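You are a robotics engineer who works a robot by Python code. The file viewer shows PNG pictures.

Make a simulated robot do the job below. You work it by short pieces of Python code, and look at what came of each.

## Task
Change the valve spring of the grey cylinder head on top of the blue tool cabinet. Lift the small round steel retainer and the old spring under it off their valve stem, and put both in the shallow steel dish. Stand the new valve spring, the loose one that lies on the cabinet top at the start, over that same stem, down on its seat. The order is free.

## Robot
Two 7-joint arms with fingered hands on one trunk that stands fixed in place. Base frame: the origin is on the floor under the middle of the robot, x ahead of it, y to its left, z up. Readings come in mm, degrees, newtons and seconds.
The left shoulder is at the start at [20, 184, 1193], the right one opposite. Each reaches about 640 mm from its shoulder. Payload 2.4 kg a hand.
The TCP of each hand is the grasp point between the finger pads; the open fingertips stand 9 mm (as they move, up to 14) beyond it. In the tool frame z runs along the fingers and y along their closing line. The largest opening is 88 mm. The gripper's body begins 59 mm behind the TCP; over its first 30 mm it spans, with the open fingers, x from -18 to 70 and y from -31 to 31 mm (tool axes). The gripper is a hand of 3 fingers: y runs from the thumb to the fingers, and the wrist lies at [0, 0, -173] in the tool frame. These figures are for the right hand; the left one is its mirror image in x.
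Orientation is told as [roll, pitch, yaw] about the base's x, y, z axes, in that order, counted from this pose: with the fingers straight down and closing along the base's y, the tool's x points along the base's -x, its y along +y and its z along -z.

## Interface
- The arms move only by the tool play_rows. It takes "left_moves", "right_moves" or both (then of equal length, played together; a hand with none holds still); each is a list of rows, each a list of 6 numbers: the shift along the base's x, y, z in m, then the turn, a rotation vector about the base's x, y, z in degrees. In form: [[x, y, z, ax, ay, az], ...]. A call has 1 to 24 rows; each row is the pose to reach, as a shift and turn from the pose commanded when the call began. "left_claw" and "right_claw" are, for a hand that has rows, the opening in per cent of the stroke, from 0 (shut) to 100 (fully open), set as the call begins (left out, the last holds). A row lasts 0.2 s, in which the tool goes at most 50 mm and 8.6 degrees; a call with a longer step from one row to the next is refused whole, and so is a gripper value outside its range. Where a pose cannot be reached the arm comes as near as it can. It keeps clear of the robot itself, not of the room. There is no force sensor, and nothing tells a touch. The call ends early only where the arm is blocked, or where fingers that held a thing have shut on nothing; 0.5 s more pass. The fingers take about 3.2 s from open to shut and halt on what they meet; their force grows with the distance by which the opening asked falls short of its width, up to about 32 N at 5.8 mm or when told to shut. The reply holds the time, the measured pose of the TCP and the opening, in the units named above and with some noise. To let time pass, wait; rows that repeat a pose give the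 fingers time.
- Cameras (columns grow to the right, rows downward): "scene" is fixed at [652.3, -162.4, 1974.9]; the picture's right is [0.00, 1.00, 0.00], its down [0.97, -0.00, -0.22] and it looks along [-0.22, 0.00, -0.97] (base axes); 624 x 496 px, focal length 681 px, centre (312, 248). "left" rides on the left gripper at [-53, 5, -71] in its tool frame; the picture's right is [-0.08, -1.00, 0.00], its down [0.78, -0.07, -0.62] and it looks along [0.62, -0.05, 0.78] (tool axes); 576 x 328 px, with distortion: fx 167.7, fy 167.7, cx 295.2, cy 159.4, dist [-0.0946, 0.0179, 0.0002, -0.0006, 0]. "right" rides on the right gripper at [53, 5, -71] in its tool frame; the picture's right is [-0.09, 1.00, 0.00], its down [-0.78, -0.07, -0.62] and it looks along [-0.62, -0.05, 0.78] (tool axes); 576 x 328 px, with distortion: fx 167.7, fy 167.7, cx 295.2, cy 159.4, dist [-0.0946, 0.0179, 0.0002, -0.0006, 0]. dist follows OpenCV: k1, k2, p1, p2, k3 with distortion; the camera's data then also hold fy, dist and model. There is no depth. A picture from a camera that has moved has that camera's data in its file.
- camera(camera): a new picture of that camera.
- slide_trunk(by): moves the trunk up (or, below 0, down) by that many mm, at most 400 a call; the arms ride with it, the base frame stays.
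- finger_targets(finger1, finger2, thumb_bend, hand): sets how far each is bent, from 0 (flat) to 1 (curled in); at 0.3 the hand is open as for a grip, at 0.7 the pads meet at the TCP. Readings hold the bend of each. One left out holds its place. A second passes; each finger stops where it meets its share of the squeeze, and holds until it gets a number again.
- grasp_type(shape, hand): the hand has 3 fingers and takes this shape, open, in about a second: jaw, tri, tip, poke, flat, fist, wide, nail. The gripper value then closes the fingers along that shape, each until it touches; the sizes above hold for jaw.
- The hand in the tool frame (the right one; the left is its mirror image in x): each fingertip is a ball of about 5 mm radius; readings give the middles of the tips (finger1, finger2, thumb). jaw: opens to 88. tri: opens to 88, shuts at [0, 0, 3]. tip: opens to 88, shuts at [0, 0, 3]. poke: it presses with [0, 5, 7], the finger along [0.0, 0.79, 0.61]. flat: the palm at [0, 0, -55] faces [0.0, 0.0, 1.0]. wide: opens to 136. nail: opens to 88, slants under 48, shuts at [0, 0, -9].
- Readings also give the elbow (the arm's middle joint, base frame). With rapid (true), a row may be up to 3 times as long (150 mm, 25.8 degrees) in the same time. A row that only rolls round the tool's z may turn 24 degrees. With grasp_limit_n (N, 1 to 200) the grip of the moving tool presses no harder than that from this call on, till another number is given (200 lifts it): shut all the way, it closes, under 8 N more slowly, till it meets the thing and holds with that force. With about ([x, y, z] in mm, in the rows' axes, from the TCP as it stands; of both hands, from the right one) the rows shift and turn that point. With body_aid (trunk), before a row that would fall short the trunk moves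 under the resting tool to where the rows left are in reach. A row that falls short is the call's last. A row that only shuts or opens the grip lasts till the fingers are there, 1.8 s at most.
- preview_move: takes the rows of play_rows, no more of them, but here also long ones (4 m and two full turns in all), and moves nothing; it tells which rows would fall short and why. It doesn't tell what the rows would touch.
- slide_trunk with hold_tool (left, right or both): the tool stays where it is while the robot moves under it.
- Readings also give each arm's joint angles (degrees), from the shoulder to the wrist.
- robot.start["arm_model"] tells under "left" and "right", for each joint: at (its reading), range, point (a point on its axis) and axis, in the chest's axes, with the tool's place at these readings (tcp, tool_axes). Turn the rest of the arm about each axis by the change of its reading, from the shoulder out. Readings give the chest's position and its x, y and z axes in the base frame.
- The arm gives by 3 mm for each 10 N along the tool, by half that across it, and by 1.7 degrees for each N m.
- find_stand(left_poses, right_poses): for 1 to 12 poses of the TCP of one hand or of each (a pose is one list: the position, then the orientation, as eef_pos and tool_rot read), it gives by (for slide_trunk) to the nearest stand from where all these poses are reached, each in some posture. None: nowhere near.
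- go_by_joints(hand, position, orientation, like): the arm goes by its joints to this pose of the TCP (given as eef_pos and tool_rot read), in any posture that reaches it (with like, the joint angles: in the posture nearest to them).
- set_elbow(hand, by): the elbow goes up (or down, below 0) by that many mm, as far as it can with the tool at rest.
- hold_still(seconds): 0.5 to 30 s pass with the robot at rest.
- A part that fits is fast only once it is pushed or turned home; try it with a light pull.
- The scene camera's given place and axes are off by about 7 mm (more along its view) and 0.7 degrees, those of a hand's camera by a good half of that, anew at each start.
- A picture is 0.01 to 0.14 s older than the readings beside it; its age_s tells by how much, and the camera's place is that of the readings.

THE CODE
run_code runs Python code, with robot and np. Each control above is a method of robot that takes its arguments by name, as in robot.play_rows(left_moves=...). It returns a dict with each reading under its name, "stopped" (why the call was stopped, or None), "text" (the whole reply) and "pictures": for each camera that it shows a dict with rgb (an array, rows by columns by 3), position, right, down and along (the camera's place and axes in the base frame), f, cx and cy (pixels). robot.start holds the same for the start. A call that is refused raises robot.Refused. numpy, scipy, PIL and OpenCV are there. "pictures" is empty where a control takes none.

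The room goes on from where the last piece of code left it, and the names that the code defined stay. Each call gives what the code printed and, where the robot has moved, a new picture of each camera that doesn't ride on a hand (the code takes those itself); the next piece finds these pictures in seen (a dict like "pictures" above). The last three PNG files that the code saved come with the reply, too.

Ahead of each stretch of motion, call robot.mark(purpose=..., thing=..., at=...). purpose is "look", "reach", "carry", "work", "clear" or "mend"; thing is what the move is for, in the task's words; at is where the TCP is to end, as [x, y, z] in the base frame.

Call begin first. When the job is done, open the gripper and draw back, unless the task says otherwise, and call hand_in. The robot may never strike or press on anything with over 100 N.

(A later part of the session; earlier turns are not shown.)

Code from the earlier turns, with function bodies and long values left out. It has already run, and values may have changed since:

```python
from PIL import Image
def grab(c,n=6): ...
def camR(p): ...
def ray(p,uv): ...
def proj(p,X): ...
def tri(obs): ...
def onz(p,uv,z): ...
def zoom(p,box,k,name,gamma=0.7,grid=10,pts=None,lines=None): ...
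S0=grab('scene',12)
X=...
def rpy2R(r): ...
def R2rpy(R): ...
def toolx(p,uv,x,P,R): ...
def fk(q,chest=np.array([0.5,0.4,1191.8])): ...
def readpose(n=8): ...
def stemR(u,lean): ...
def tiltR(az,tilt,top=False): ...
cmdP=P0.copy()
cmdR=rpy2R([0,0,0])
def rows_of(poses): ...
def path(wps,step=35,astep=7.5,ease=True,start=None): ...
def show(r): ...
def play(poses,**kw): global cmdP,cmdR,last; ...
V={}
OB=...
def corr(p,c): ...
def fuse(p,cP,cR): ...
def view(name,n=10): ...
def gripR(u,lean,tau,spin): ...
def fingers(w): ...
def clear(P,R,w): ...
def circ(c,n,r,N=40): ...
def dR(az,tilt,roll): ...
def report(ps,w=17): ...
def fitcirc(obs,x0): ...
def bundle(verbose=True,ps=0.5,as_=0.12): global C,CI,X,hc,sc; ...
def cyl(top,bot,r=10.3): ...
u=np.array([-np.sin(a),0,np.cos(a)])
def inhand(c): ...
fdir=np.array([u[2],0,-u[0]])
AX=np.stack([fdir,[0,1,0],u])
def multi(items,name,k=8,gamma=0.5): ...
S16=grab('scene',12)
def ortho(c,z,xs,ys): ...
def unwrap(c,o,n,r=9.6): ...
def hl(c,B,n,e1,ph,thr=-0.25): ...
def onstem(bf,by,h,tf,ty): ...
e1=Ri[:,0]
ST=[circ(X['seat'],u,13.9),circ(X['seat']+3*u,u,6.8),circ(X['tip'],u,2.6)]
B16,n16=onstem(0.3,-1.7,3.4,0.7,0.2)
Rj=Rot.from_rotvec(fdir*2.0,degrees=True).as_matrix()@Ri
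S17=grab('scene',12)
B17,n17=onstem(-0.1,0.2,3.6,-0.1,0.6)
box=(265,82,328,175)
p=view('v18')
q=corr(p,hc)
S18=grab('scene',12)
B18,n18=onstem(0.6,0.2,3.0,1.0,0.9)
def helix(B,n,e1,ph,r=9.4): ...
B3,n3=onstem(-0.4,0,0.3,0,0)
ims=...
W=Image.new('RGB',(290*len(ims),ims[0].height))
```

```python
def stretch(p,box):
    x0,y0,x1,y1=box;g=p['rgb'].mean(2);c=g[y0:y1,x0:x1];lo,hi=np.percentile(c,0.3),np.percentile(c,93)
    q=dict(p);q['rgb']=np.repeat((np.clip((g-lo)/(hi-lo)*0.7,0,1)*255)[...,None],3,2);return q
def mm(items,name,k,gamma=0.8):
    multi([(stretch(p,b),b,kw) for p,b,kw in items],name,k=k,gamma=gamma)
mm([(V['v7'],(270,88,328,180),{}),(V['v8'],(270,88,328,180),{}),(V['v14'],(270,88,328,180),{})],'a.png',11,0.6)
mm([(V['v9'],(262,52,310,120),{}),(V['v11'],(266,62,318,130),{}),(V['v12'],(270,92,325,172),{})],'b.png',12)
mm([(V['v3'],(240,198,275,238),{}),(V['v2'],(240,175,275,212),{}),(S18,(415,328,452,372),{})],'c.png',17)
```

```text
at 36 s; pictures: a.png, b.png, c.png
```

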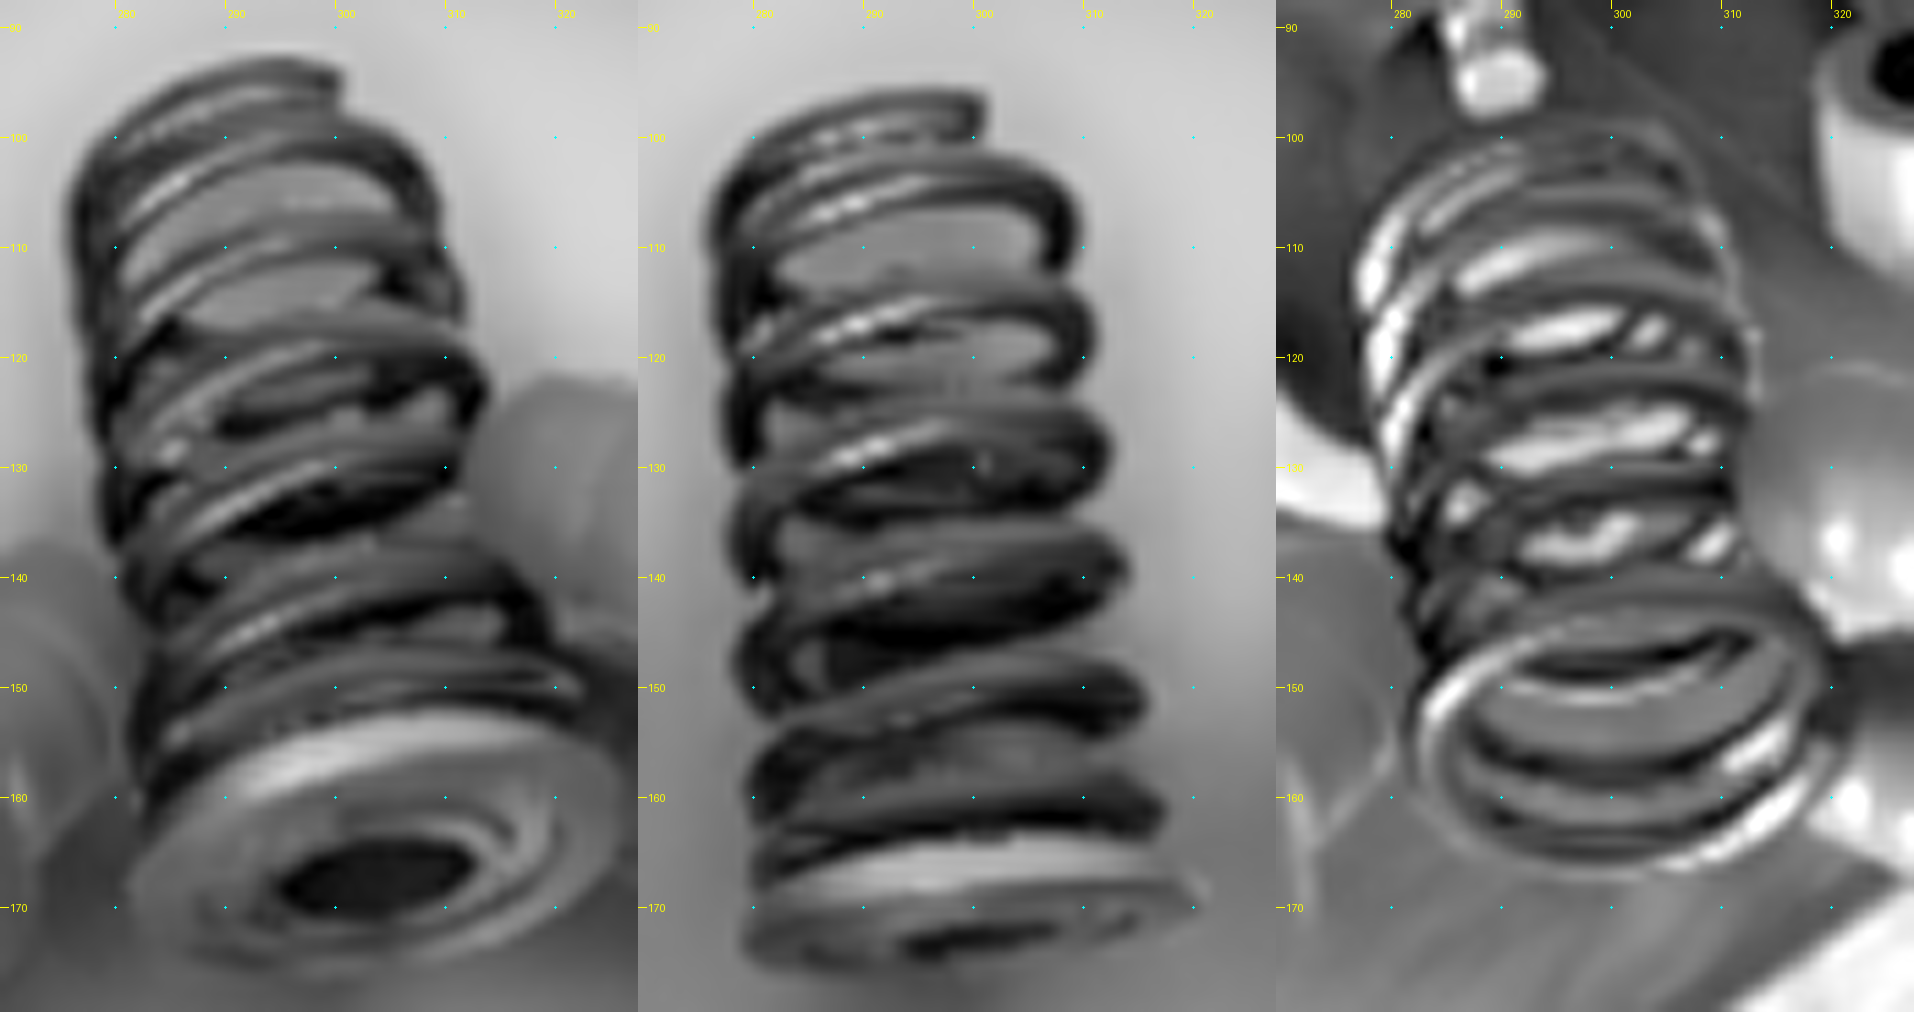

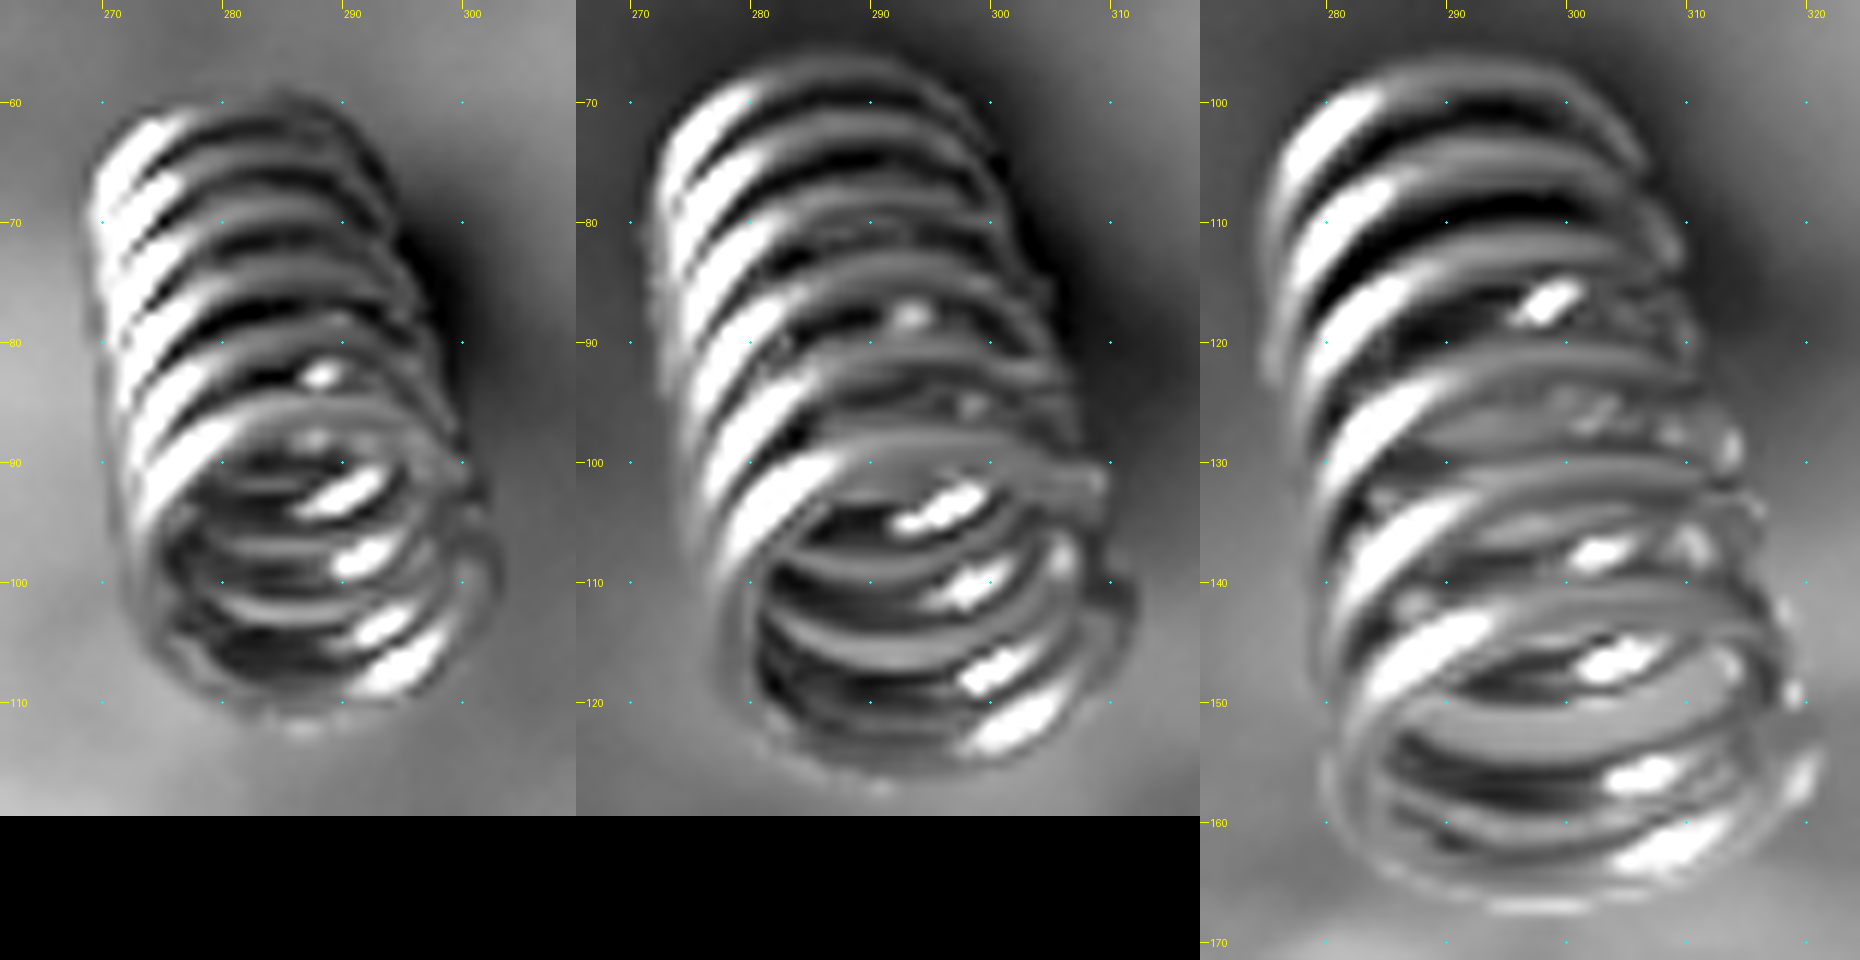

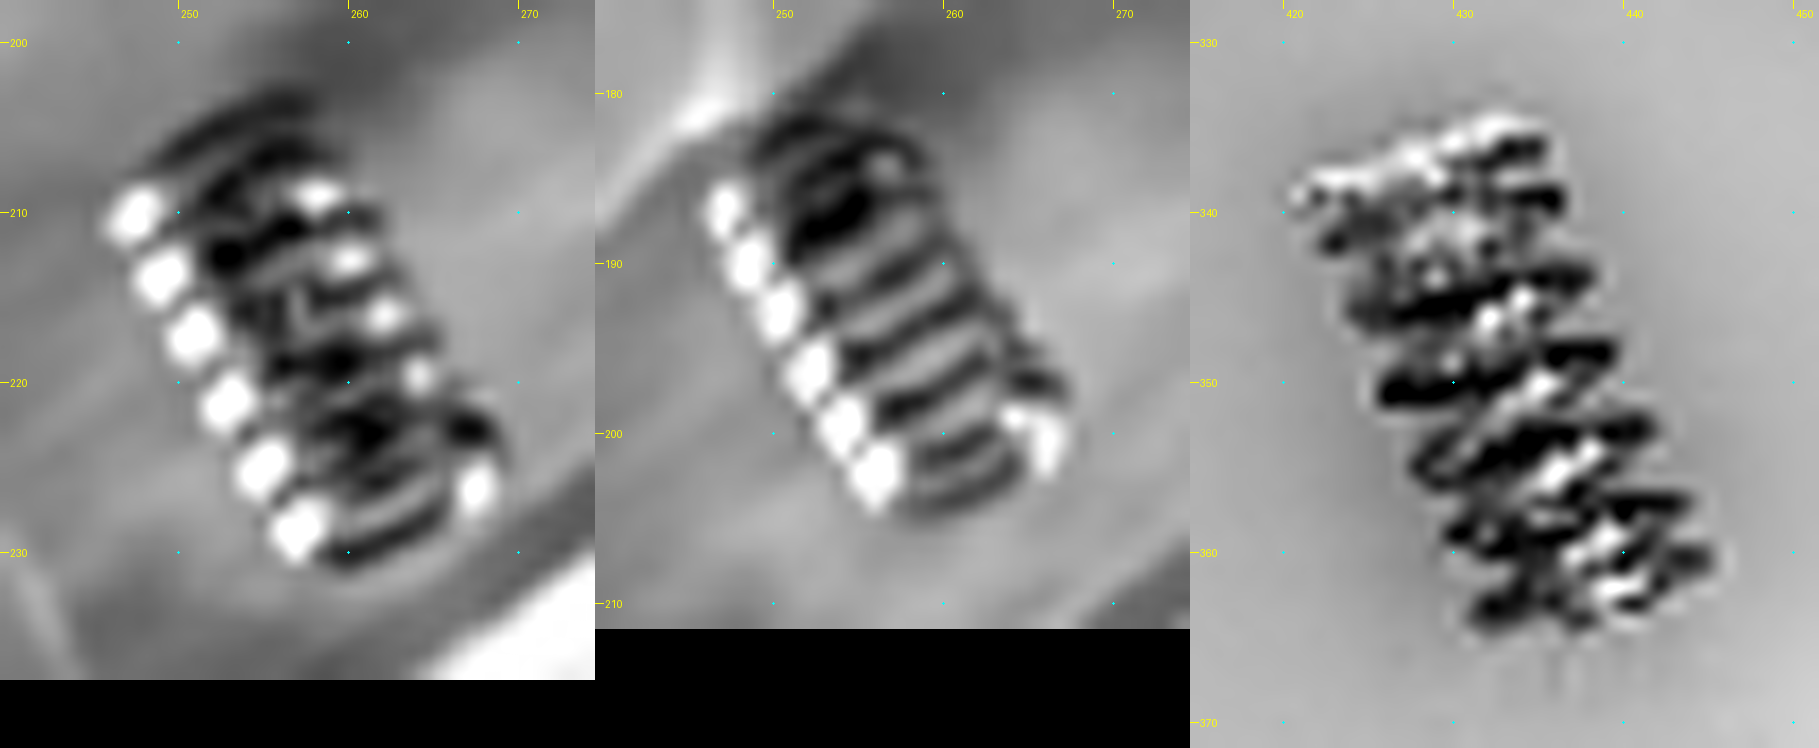

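```python
P18=cmdP.copy()
seq=[(-0.8,0.4,1.2),(-1.6,0.8,0.9),(-1.7,0.7,0.2),(-1.4,0.5,-0.6),(-1.0,0.4,-1.3)]
robot.mark(purpose='work',thing='new valve spring',at=[float(x) for x in P18+np.array(seq[-1])@AX])
r=play([(P18+np.array(s)@AX,Rj) for s in seq])
p=view('v19');q=corr(p,hc)
zoom(p,(255,70,415,185),9,'a.png',grid=10,pts=proj(q,[X[k] for k in ['tip','seat','pNL','bFR','eNR']]),gamma=0.55)
```

```text
stopped None
time_s 37.1
right_eef_pos [552.0, -247.4, 1040.0]
right_tool_rot [32.2, -11.9, -105.6]
right_grip_width 16.5
right_bend [0.63, 0.62, 0.64]
right_fingertips [[8.5, 12.9, 3.3], [-8.1, 14.7, 2.9], [-0.1, -11.7, 1.5]]
right_joint angles [107.1, 1.1, -0.3, 38.1, -26.5, -42.4, 26.5]
right_elbow [253.9, -186.5, 1241.5]
chest position [-0.1, -0.2, 1192.9]
cmd [ 552.9 -246.9 1038.2] [  32.1  -11.6 -105.4]
fuse [ 0.2 -0.4  0.5] [-0.4  0.1  0.3] [ 0.5  0.6 -1.5]
at 37 s; pictures: scene, a.png
```

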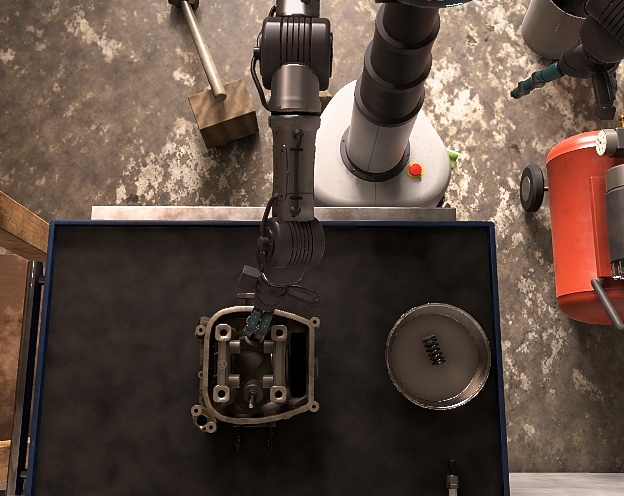

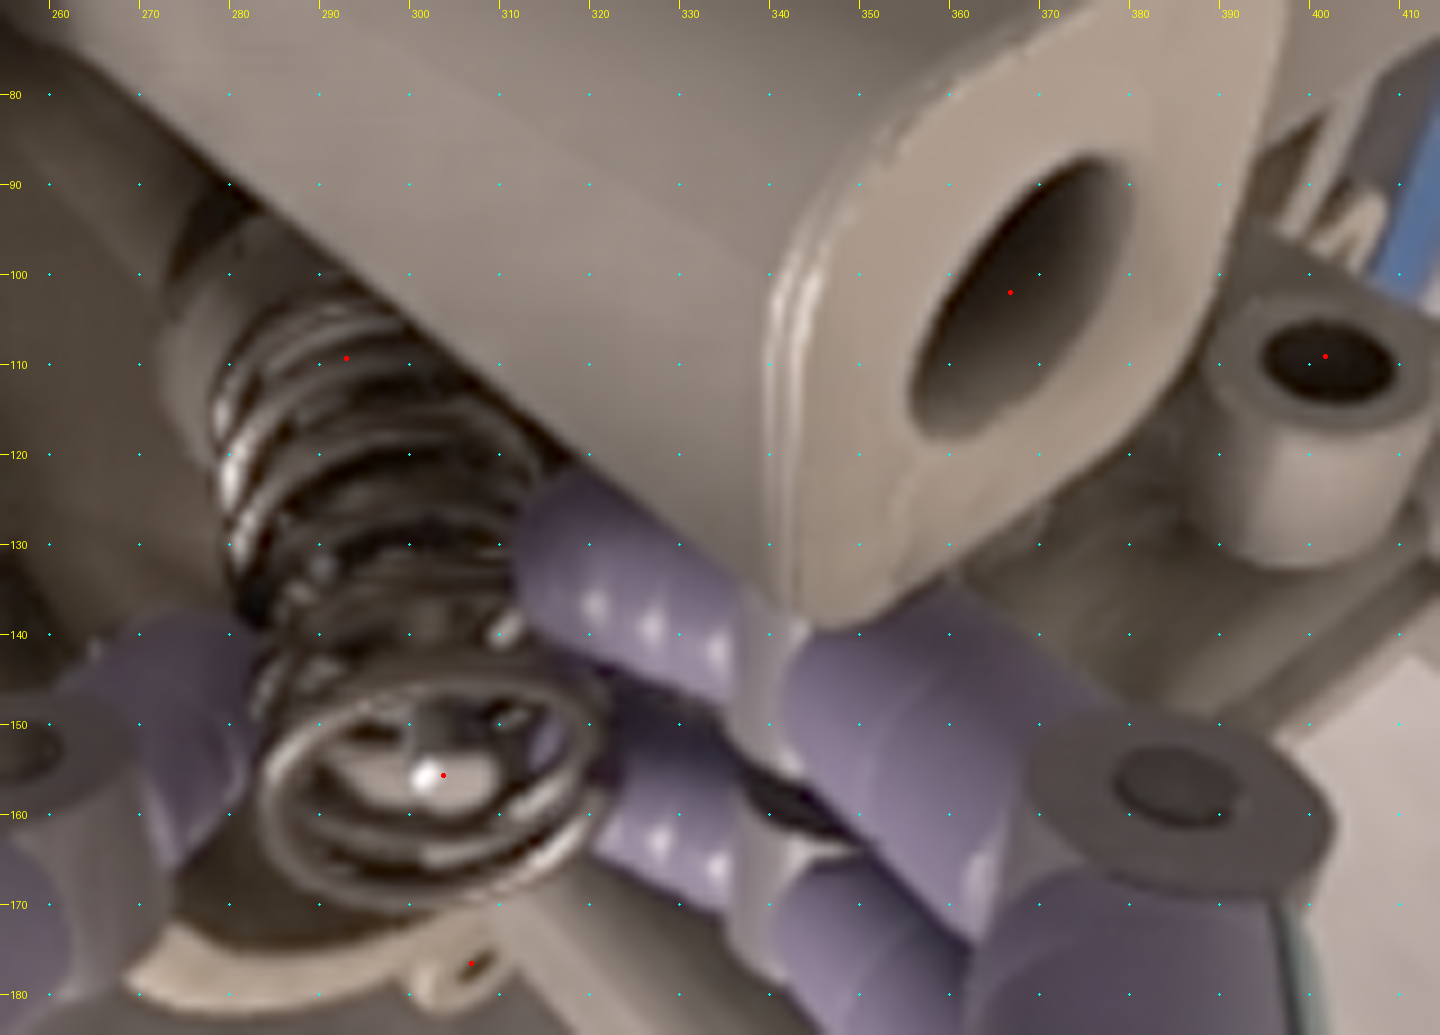

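```python
OB['v19']={'bFR':(402.2,109.8),'pNL':(368.3,103.2),'eNR':(307.6,176.8),'tip':(305,156.4),'ntop3':(303.6,156.8)}
S19=grab('scene',12)
bundle(False)
for v in ['v3','v16','v17','v18','v19']:
    c=C[v];c0=corr(V[v],hc);Rt=camR(c)@camR(c0).T@V[v]['R'];Pt=c['position']+camR(c)@camR(c0).T@(V[v]['P']-c0['position']);print(v,Pt.round(1),(AX@(Pt-X['seat'])).round(1),clear(Pt,Rt,26))
ims=[unwrap(C['v3'],X['seat'],u),unwrap(dict(C['v3'],rgb=V['v4']['rgb']),X['seat'],u),unwrap(C['v16'],X['seat']+0.5*fdir,u),unwrap(C['v17'],X['seat'],u),unwrap(C['v18'],X['seat']+0.8*fdir,u),unwrap(C['v19'],X['seat']-0.4*fdir,u)]
W=Image.new('RGB',(290*len(ims),ims[0].height))
for i,I in enumerate(ims): W.paste(I,(290*i,0))
W.save('b.png')
multi([(s,(236,306,270,350),dict(grid=5)) for s in [S0,S16,S18,S19]],'c.png',k=14,gamma=0.6)
multi([(V[v],box,{}) for v in ['v4','v18','v19']],'a.png',k=10)
```

```text
v3 [ 553.  -249.2 1039.4] [-1.9  0.4 33.6] {'pNL': 9.5, 'pNR': 11.0, 'bL': 5.0, 'bR': 6.4, 'rim': 3.4}
v16 [ 552.1 -247.7 1041.7] [-1.7  1.9 36. ] {'pNL': 8.7, 'pNR': 12.5, 'bL': 4.6, 'bR': 8.1, 'rim': 5.7}
v17 [ 550.6 -246.2 1043.2] [-2.4  3.4 38. ] {'pNL': 8.3, 'pNR': 14.0, 'bL': 5.0, 'bR': 10.1, 'rim': 7.1}
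v18 [ 552.5 -246.9 1042.1] [-1.2  2.6 36.2] {'pNL': 8.6, 'pNR': 13.3, 'bL': 4.1, 'bR': 8.1, 'rim': 6.1}
v19 [ 552.1 -247.1 1039.4] [-2.6  2.5 33.9] {'pNL': 7.9, 'pNR': 13.1, 'bL': 3.7, 'bR': 8.1, 'rim': 3.5}
at 37 s; pictures: b.png, c.png, a.png
```

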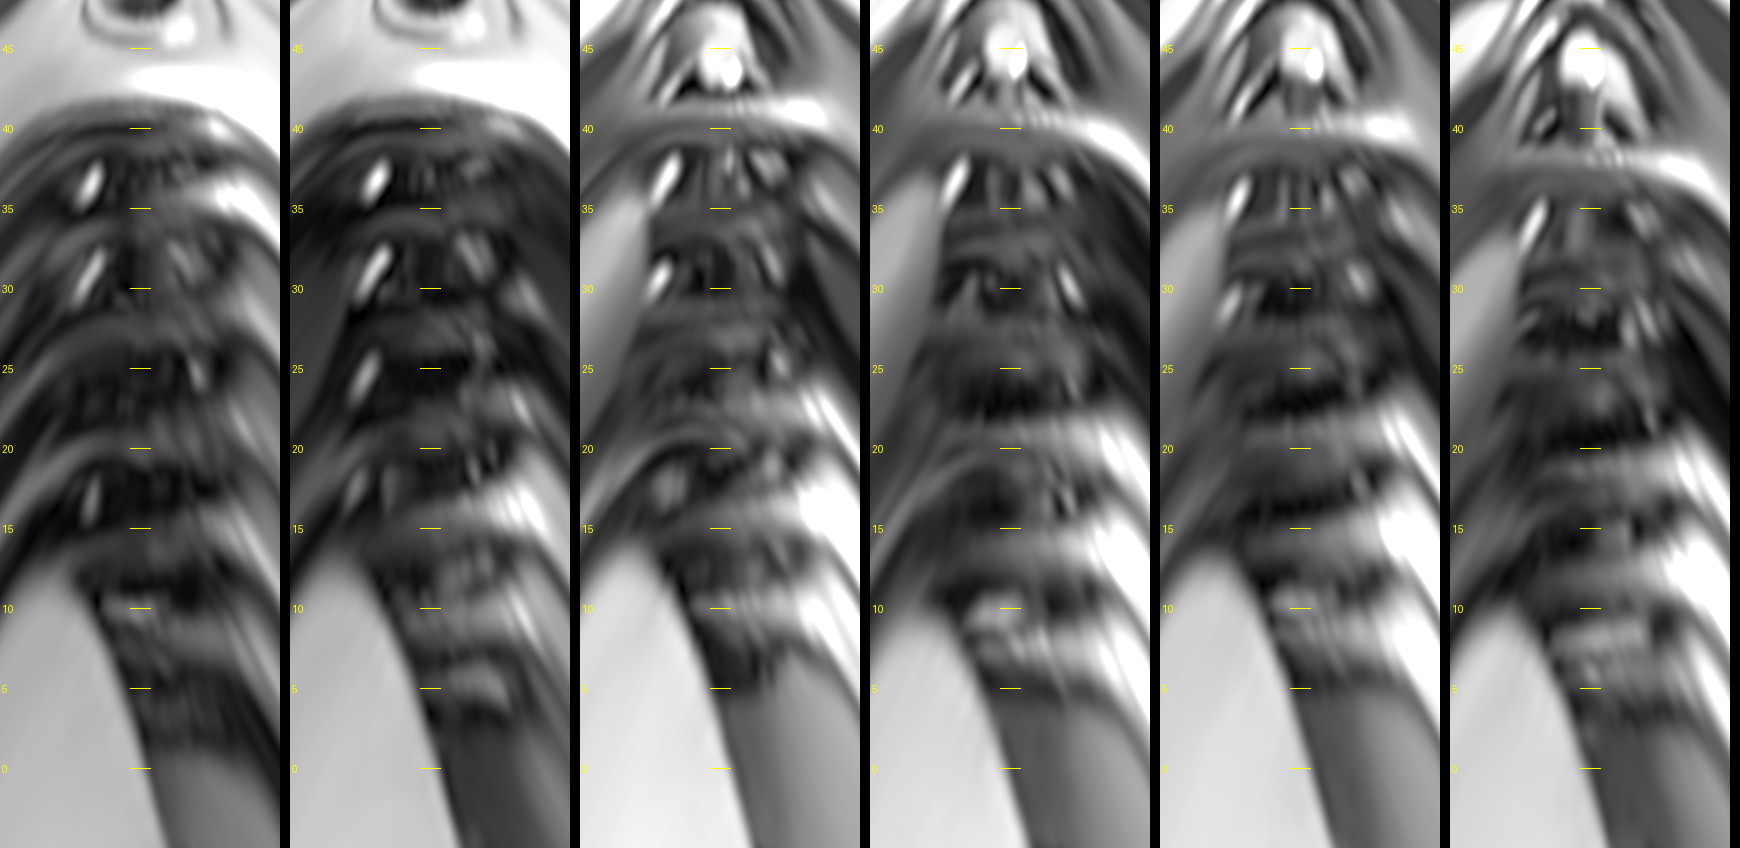

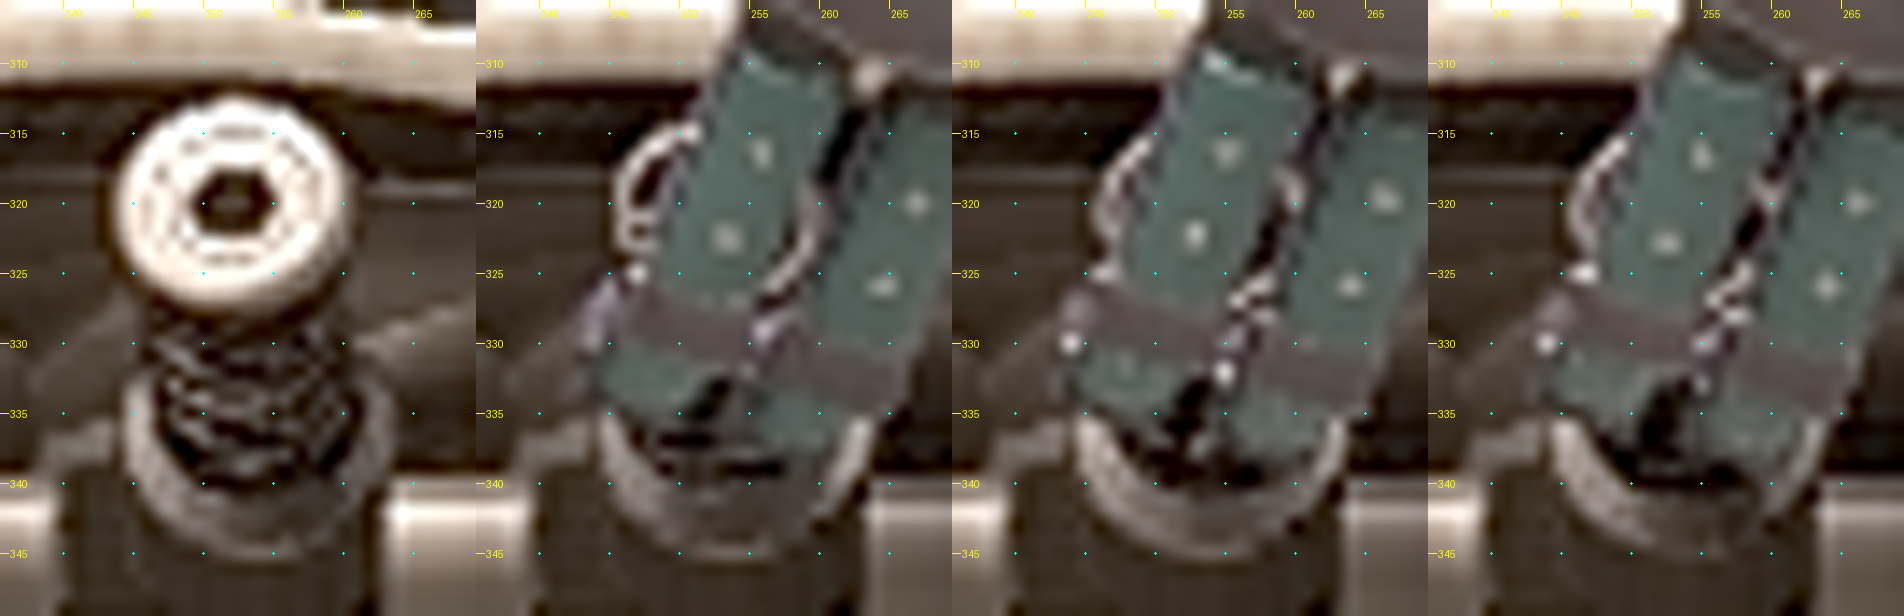

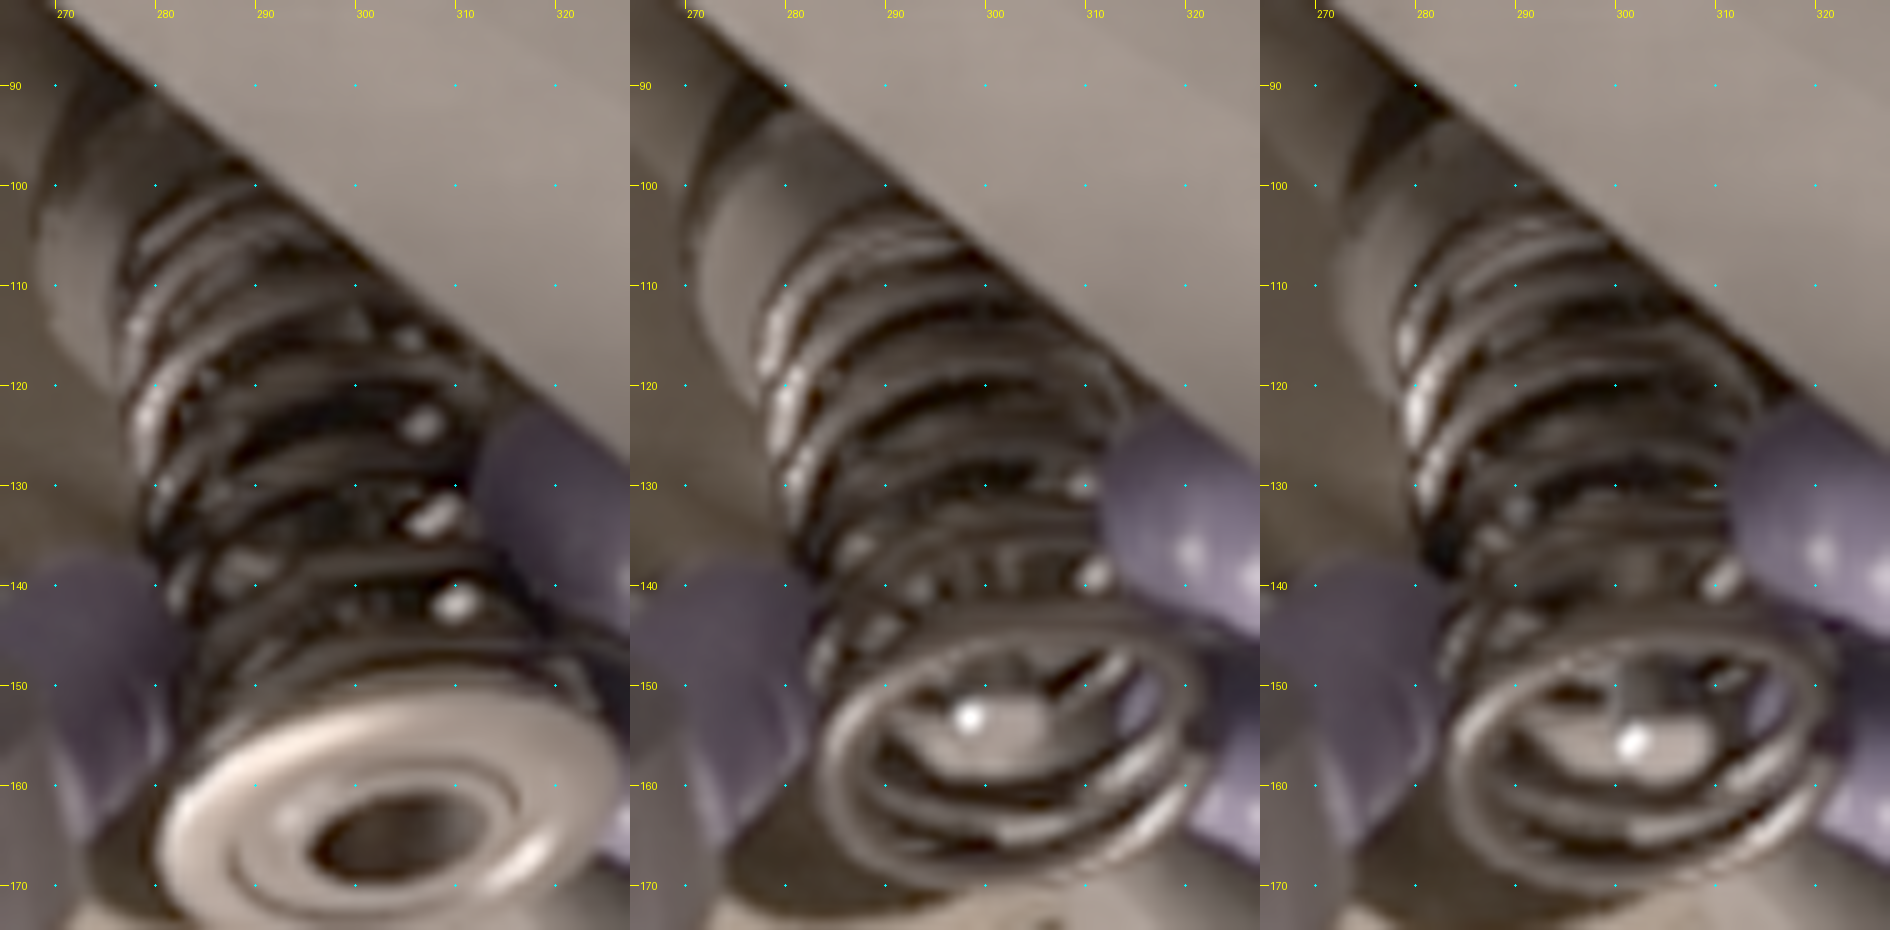

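```python
robot.mark(purpose='clear',thing='new valve spring',at=[float(x) for x in cmdP+50*u])
r=play([(cmdP,cmdR)],right_claw=31)
p=view('v20')
multi([(V[v],box,{}) for v in ['v19','v20']],'a.png',k=10)
```

```text
stopped None
time_s 38.4
right_eef_pos [553.3, -246.4, 1038.0]
right_tool_rot [32.0, -11.9, -105.5]
right_grip_width 26.6
right_bend [0.58, 0.57, 0.58]
right_fingertips [[7.6, 19.5, 2.9], [-7.9, 19.0, 4.0], [-0.6, -19.0, 3.3]]
right_joint angles [106.9, 1.1, -0.3, 38.0, -26.5, -42.4, 26.5]
right_elbow [254.7, -189.1, 1237.2]
chest position [0.1, -0.8, 1192.4]
cmd [ 552.9 -246.9 1038.2] [  32.1  -11.6 -105.4]
fuse [-0.7 -0.6 -0.1] [ 0.6  0.6 -0. ] [0.2 0.  0.2]
at 38 s; pictures: scene, a.png
```

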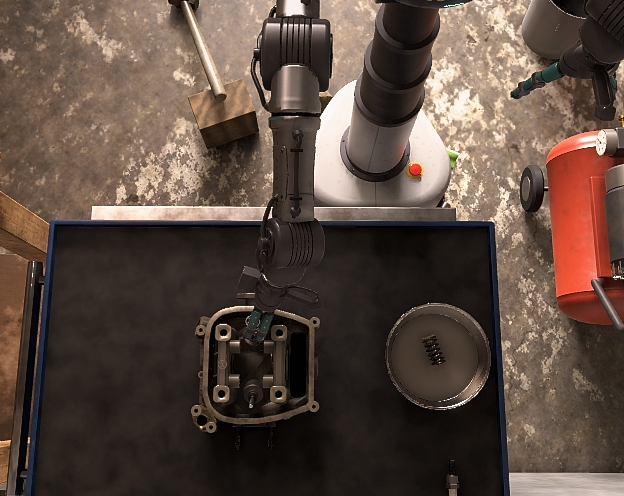

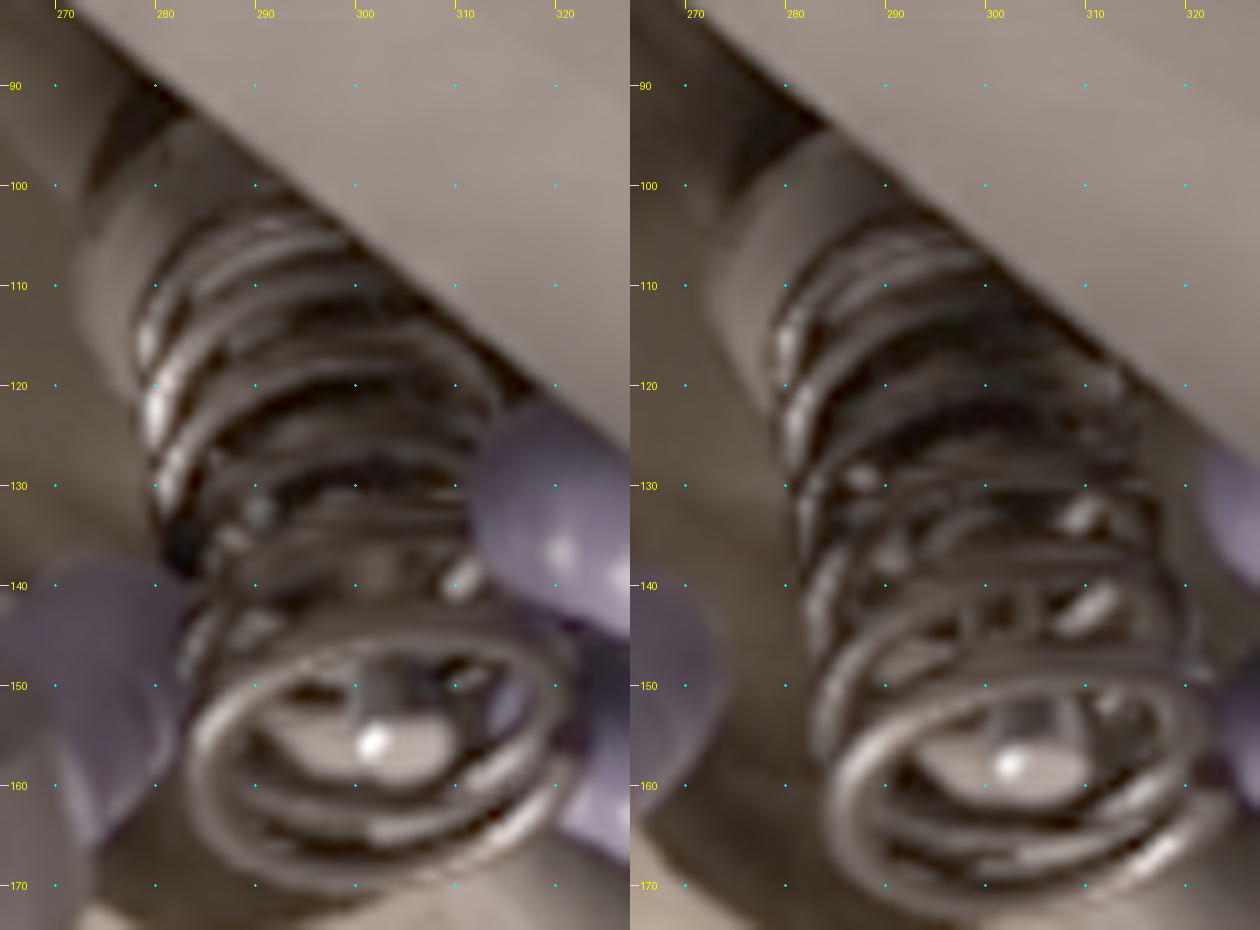

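```python
r=play(path([(cmdP+48*u+[0,-1,0],Rj)],step=14))
p=view('v21');q=corr(p,hc)
multi([(V['v2'],(255,45,322,135),{}),(p,(255,45,322,135),dict(pts=proj(q,[X['tip'],X['seat']])))],'a.png',k=11)
zoom(p,(255,15,415,160),7,'b.png',grid=10,pts=proj(q,[X[k] for k in ['tip','seat','pNL','bFR','eNR','bR']]),gamma=0.55)
```

```text
stopped None
time_s 39.8
right_eef_pos [533.0, -248.3, 1081.2]
right_tool_rot [32.2, -11.9, -105.5]
right_grip_width 27.2
right_bend [0.58, 0.58, 0.58]
right_fingertips [[7.6, 19.5, 2.9], [-7.9, 19.0, 4.0], [-0.6, -19.0, 3.3]]
right_joint angles [120.4, 0.8, -1.5, 54.3, -26.7, -39.6, 27.7]
right_elbow [239.1, -187.4, 1291.0]
chest position [0.1, -0.8, 1192.4]
cmd [ 532.6 -247.9 1081.7] [  32.1  -11.6 -105.4]
fuse [-0.4  0.4 -0.2] [ 0.4 -0.4 -0. ] [0.  0.  0.5]
at 40 s; pictures: scene, a.png, b.png
```

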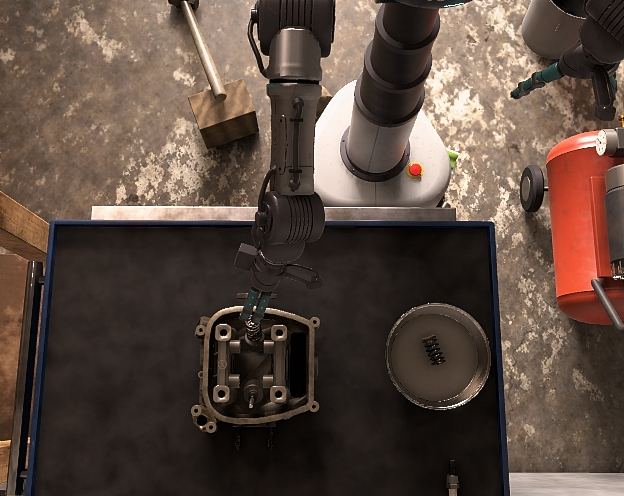

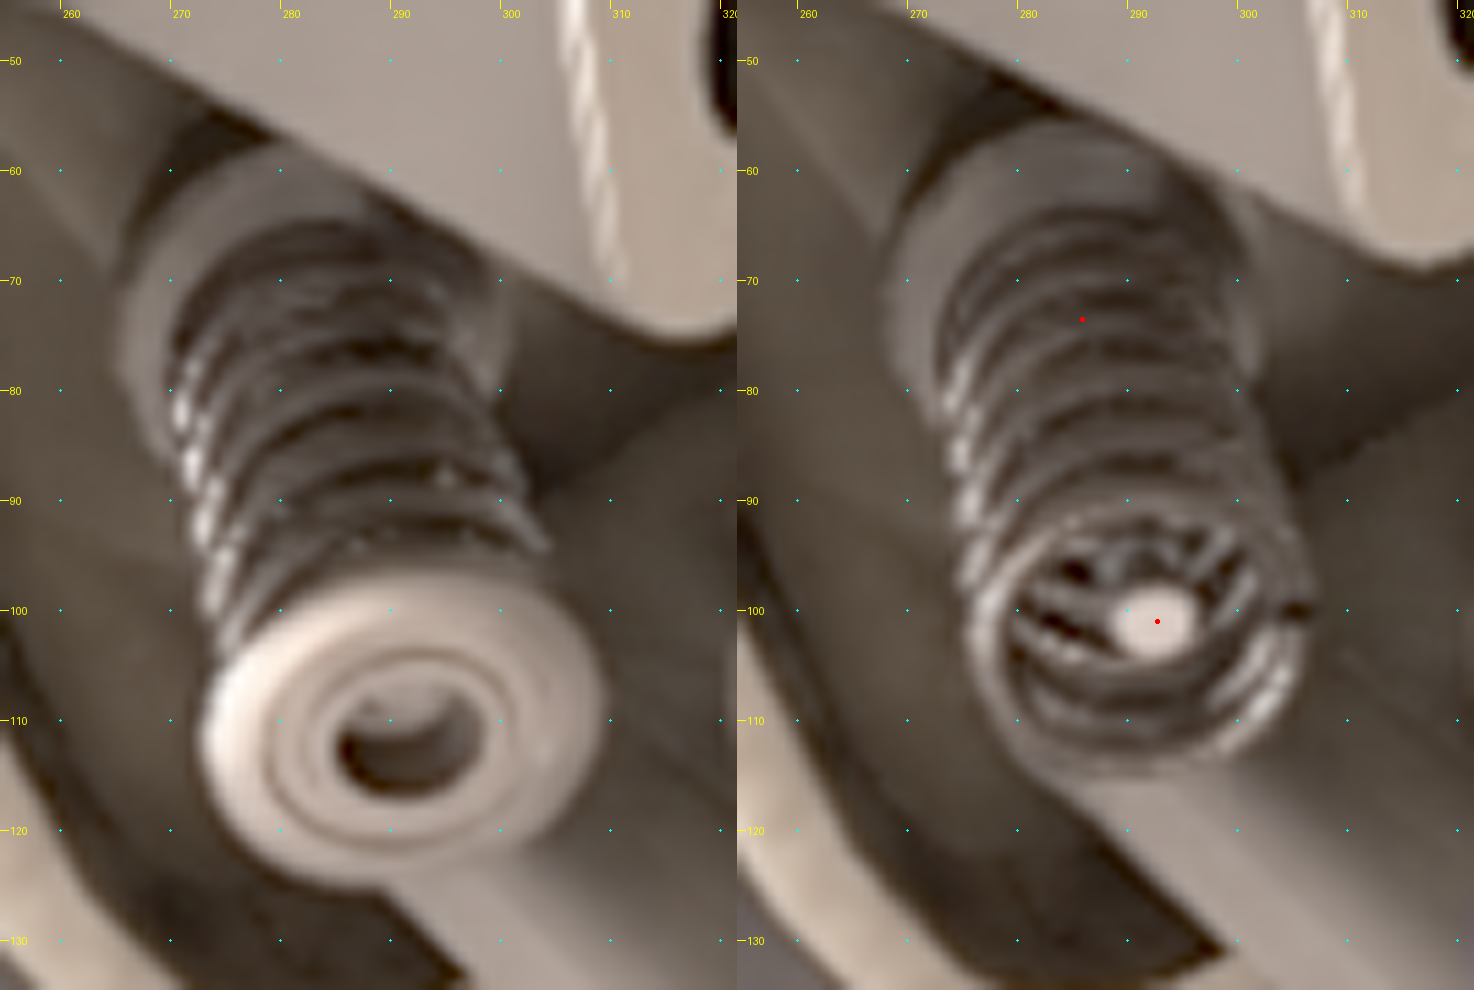

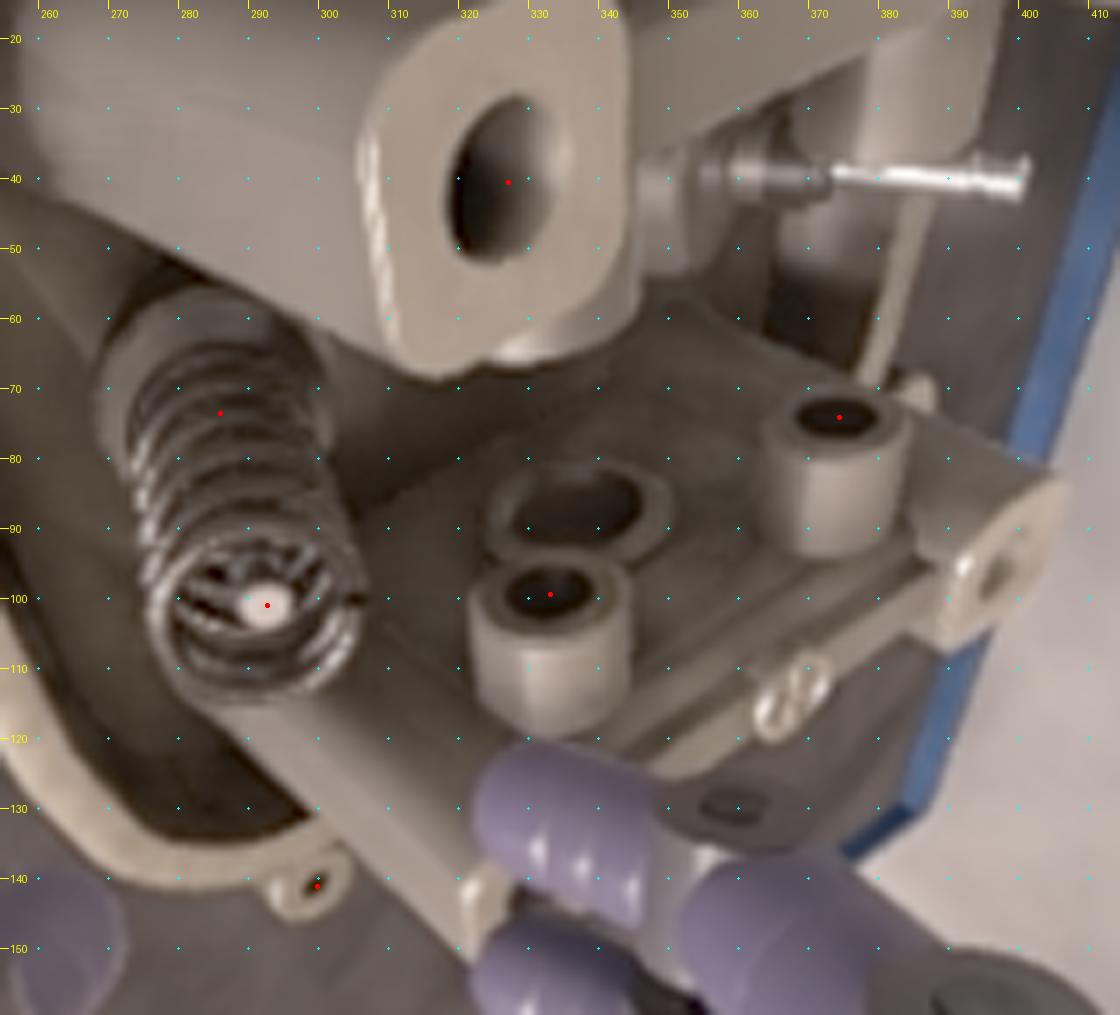

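```python
E=cmdP+np.array([-85,0,85.])
robot.mark(purpose='clear',thing='new valve spring',at=[float(x) for x in E])
r=play(path([(cmdP+40*u,Rj),(E,Rj)],step=22),right_claw=100)
SE=grab('scene',12);p=view('v22')
multi([(S0,(232,300,275,352),dict(grid=5)),(SE,(232,300,275,352),dict(grid=5)),(SE,(412,324,455,376),dict(grid=5))],'a.png',k=13,gamma=0.6)
d=np.abs(SE['rgb']-S0['rgb']).max(2);Image.fromarray(np.clip(d*4,0,255).astype(np.uint8)).resize((1248,992)).save('b.png')
zoom(p,(200,0,420,160),5,'c.png',grid=0)
```

```text
stopped None
time_s 41.6
right_eef_pos [448.0, -246.9, 1166.0]
right_tool_rot [32.2, -11.9, -105.5]
right_grip_width 88.0
right_bend [0.3, 0.3, 0.29]
right_fingertips [[7.3, 49.5, 4.8], [-8.0, 49.0, 3.6], [0.4, -49.1, 2.9]]
right_joint angles [151.2, 0.6, -1.4, 89.0, -30.1, -36.2, 31.0]
right_elbow [159.5, -190.6, 1391.9]
chest position [-0.1, -0.4, 1193.1]
cmd [ 447.6 -247.9 1166.7] [  32.1  -11.6 -105.4]
fuse [-1.3  0.3  0.4] [ 1.   0.1 -0.5] [ 0.6 -0.9  0.2]
at 42 s; pictures: scene, a.png, b.png, c.png
```

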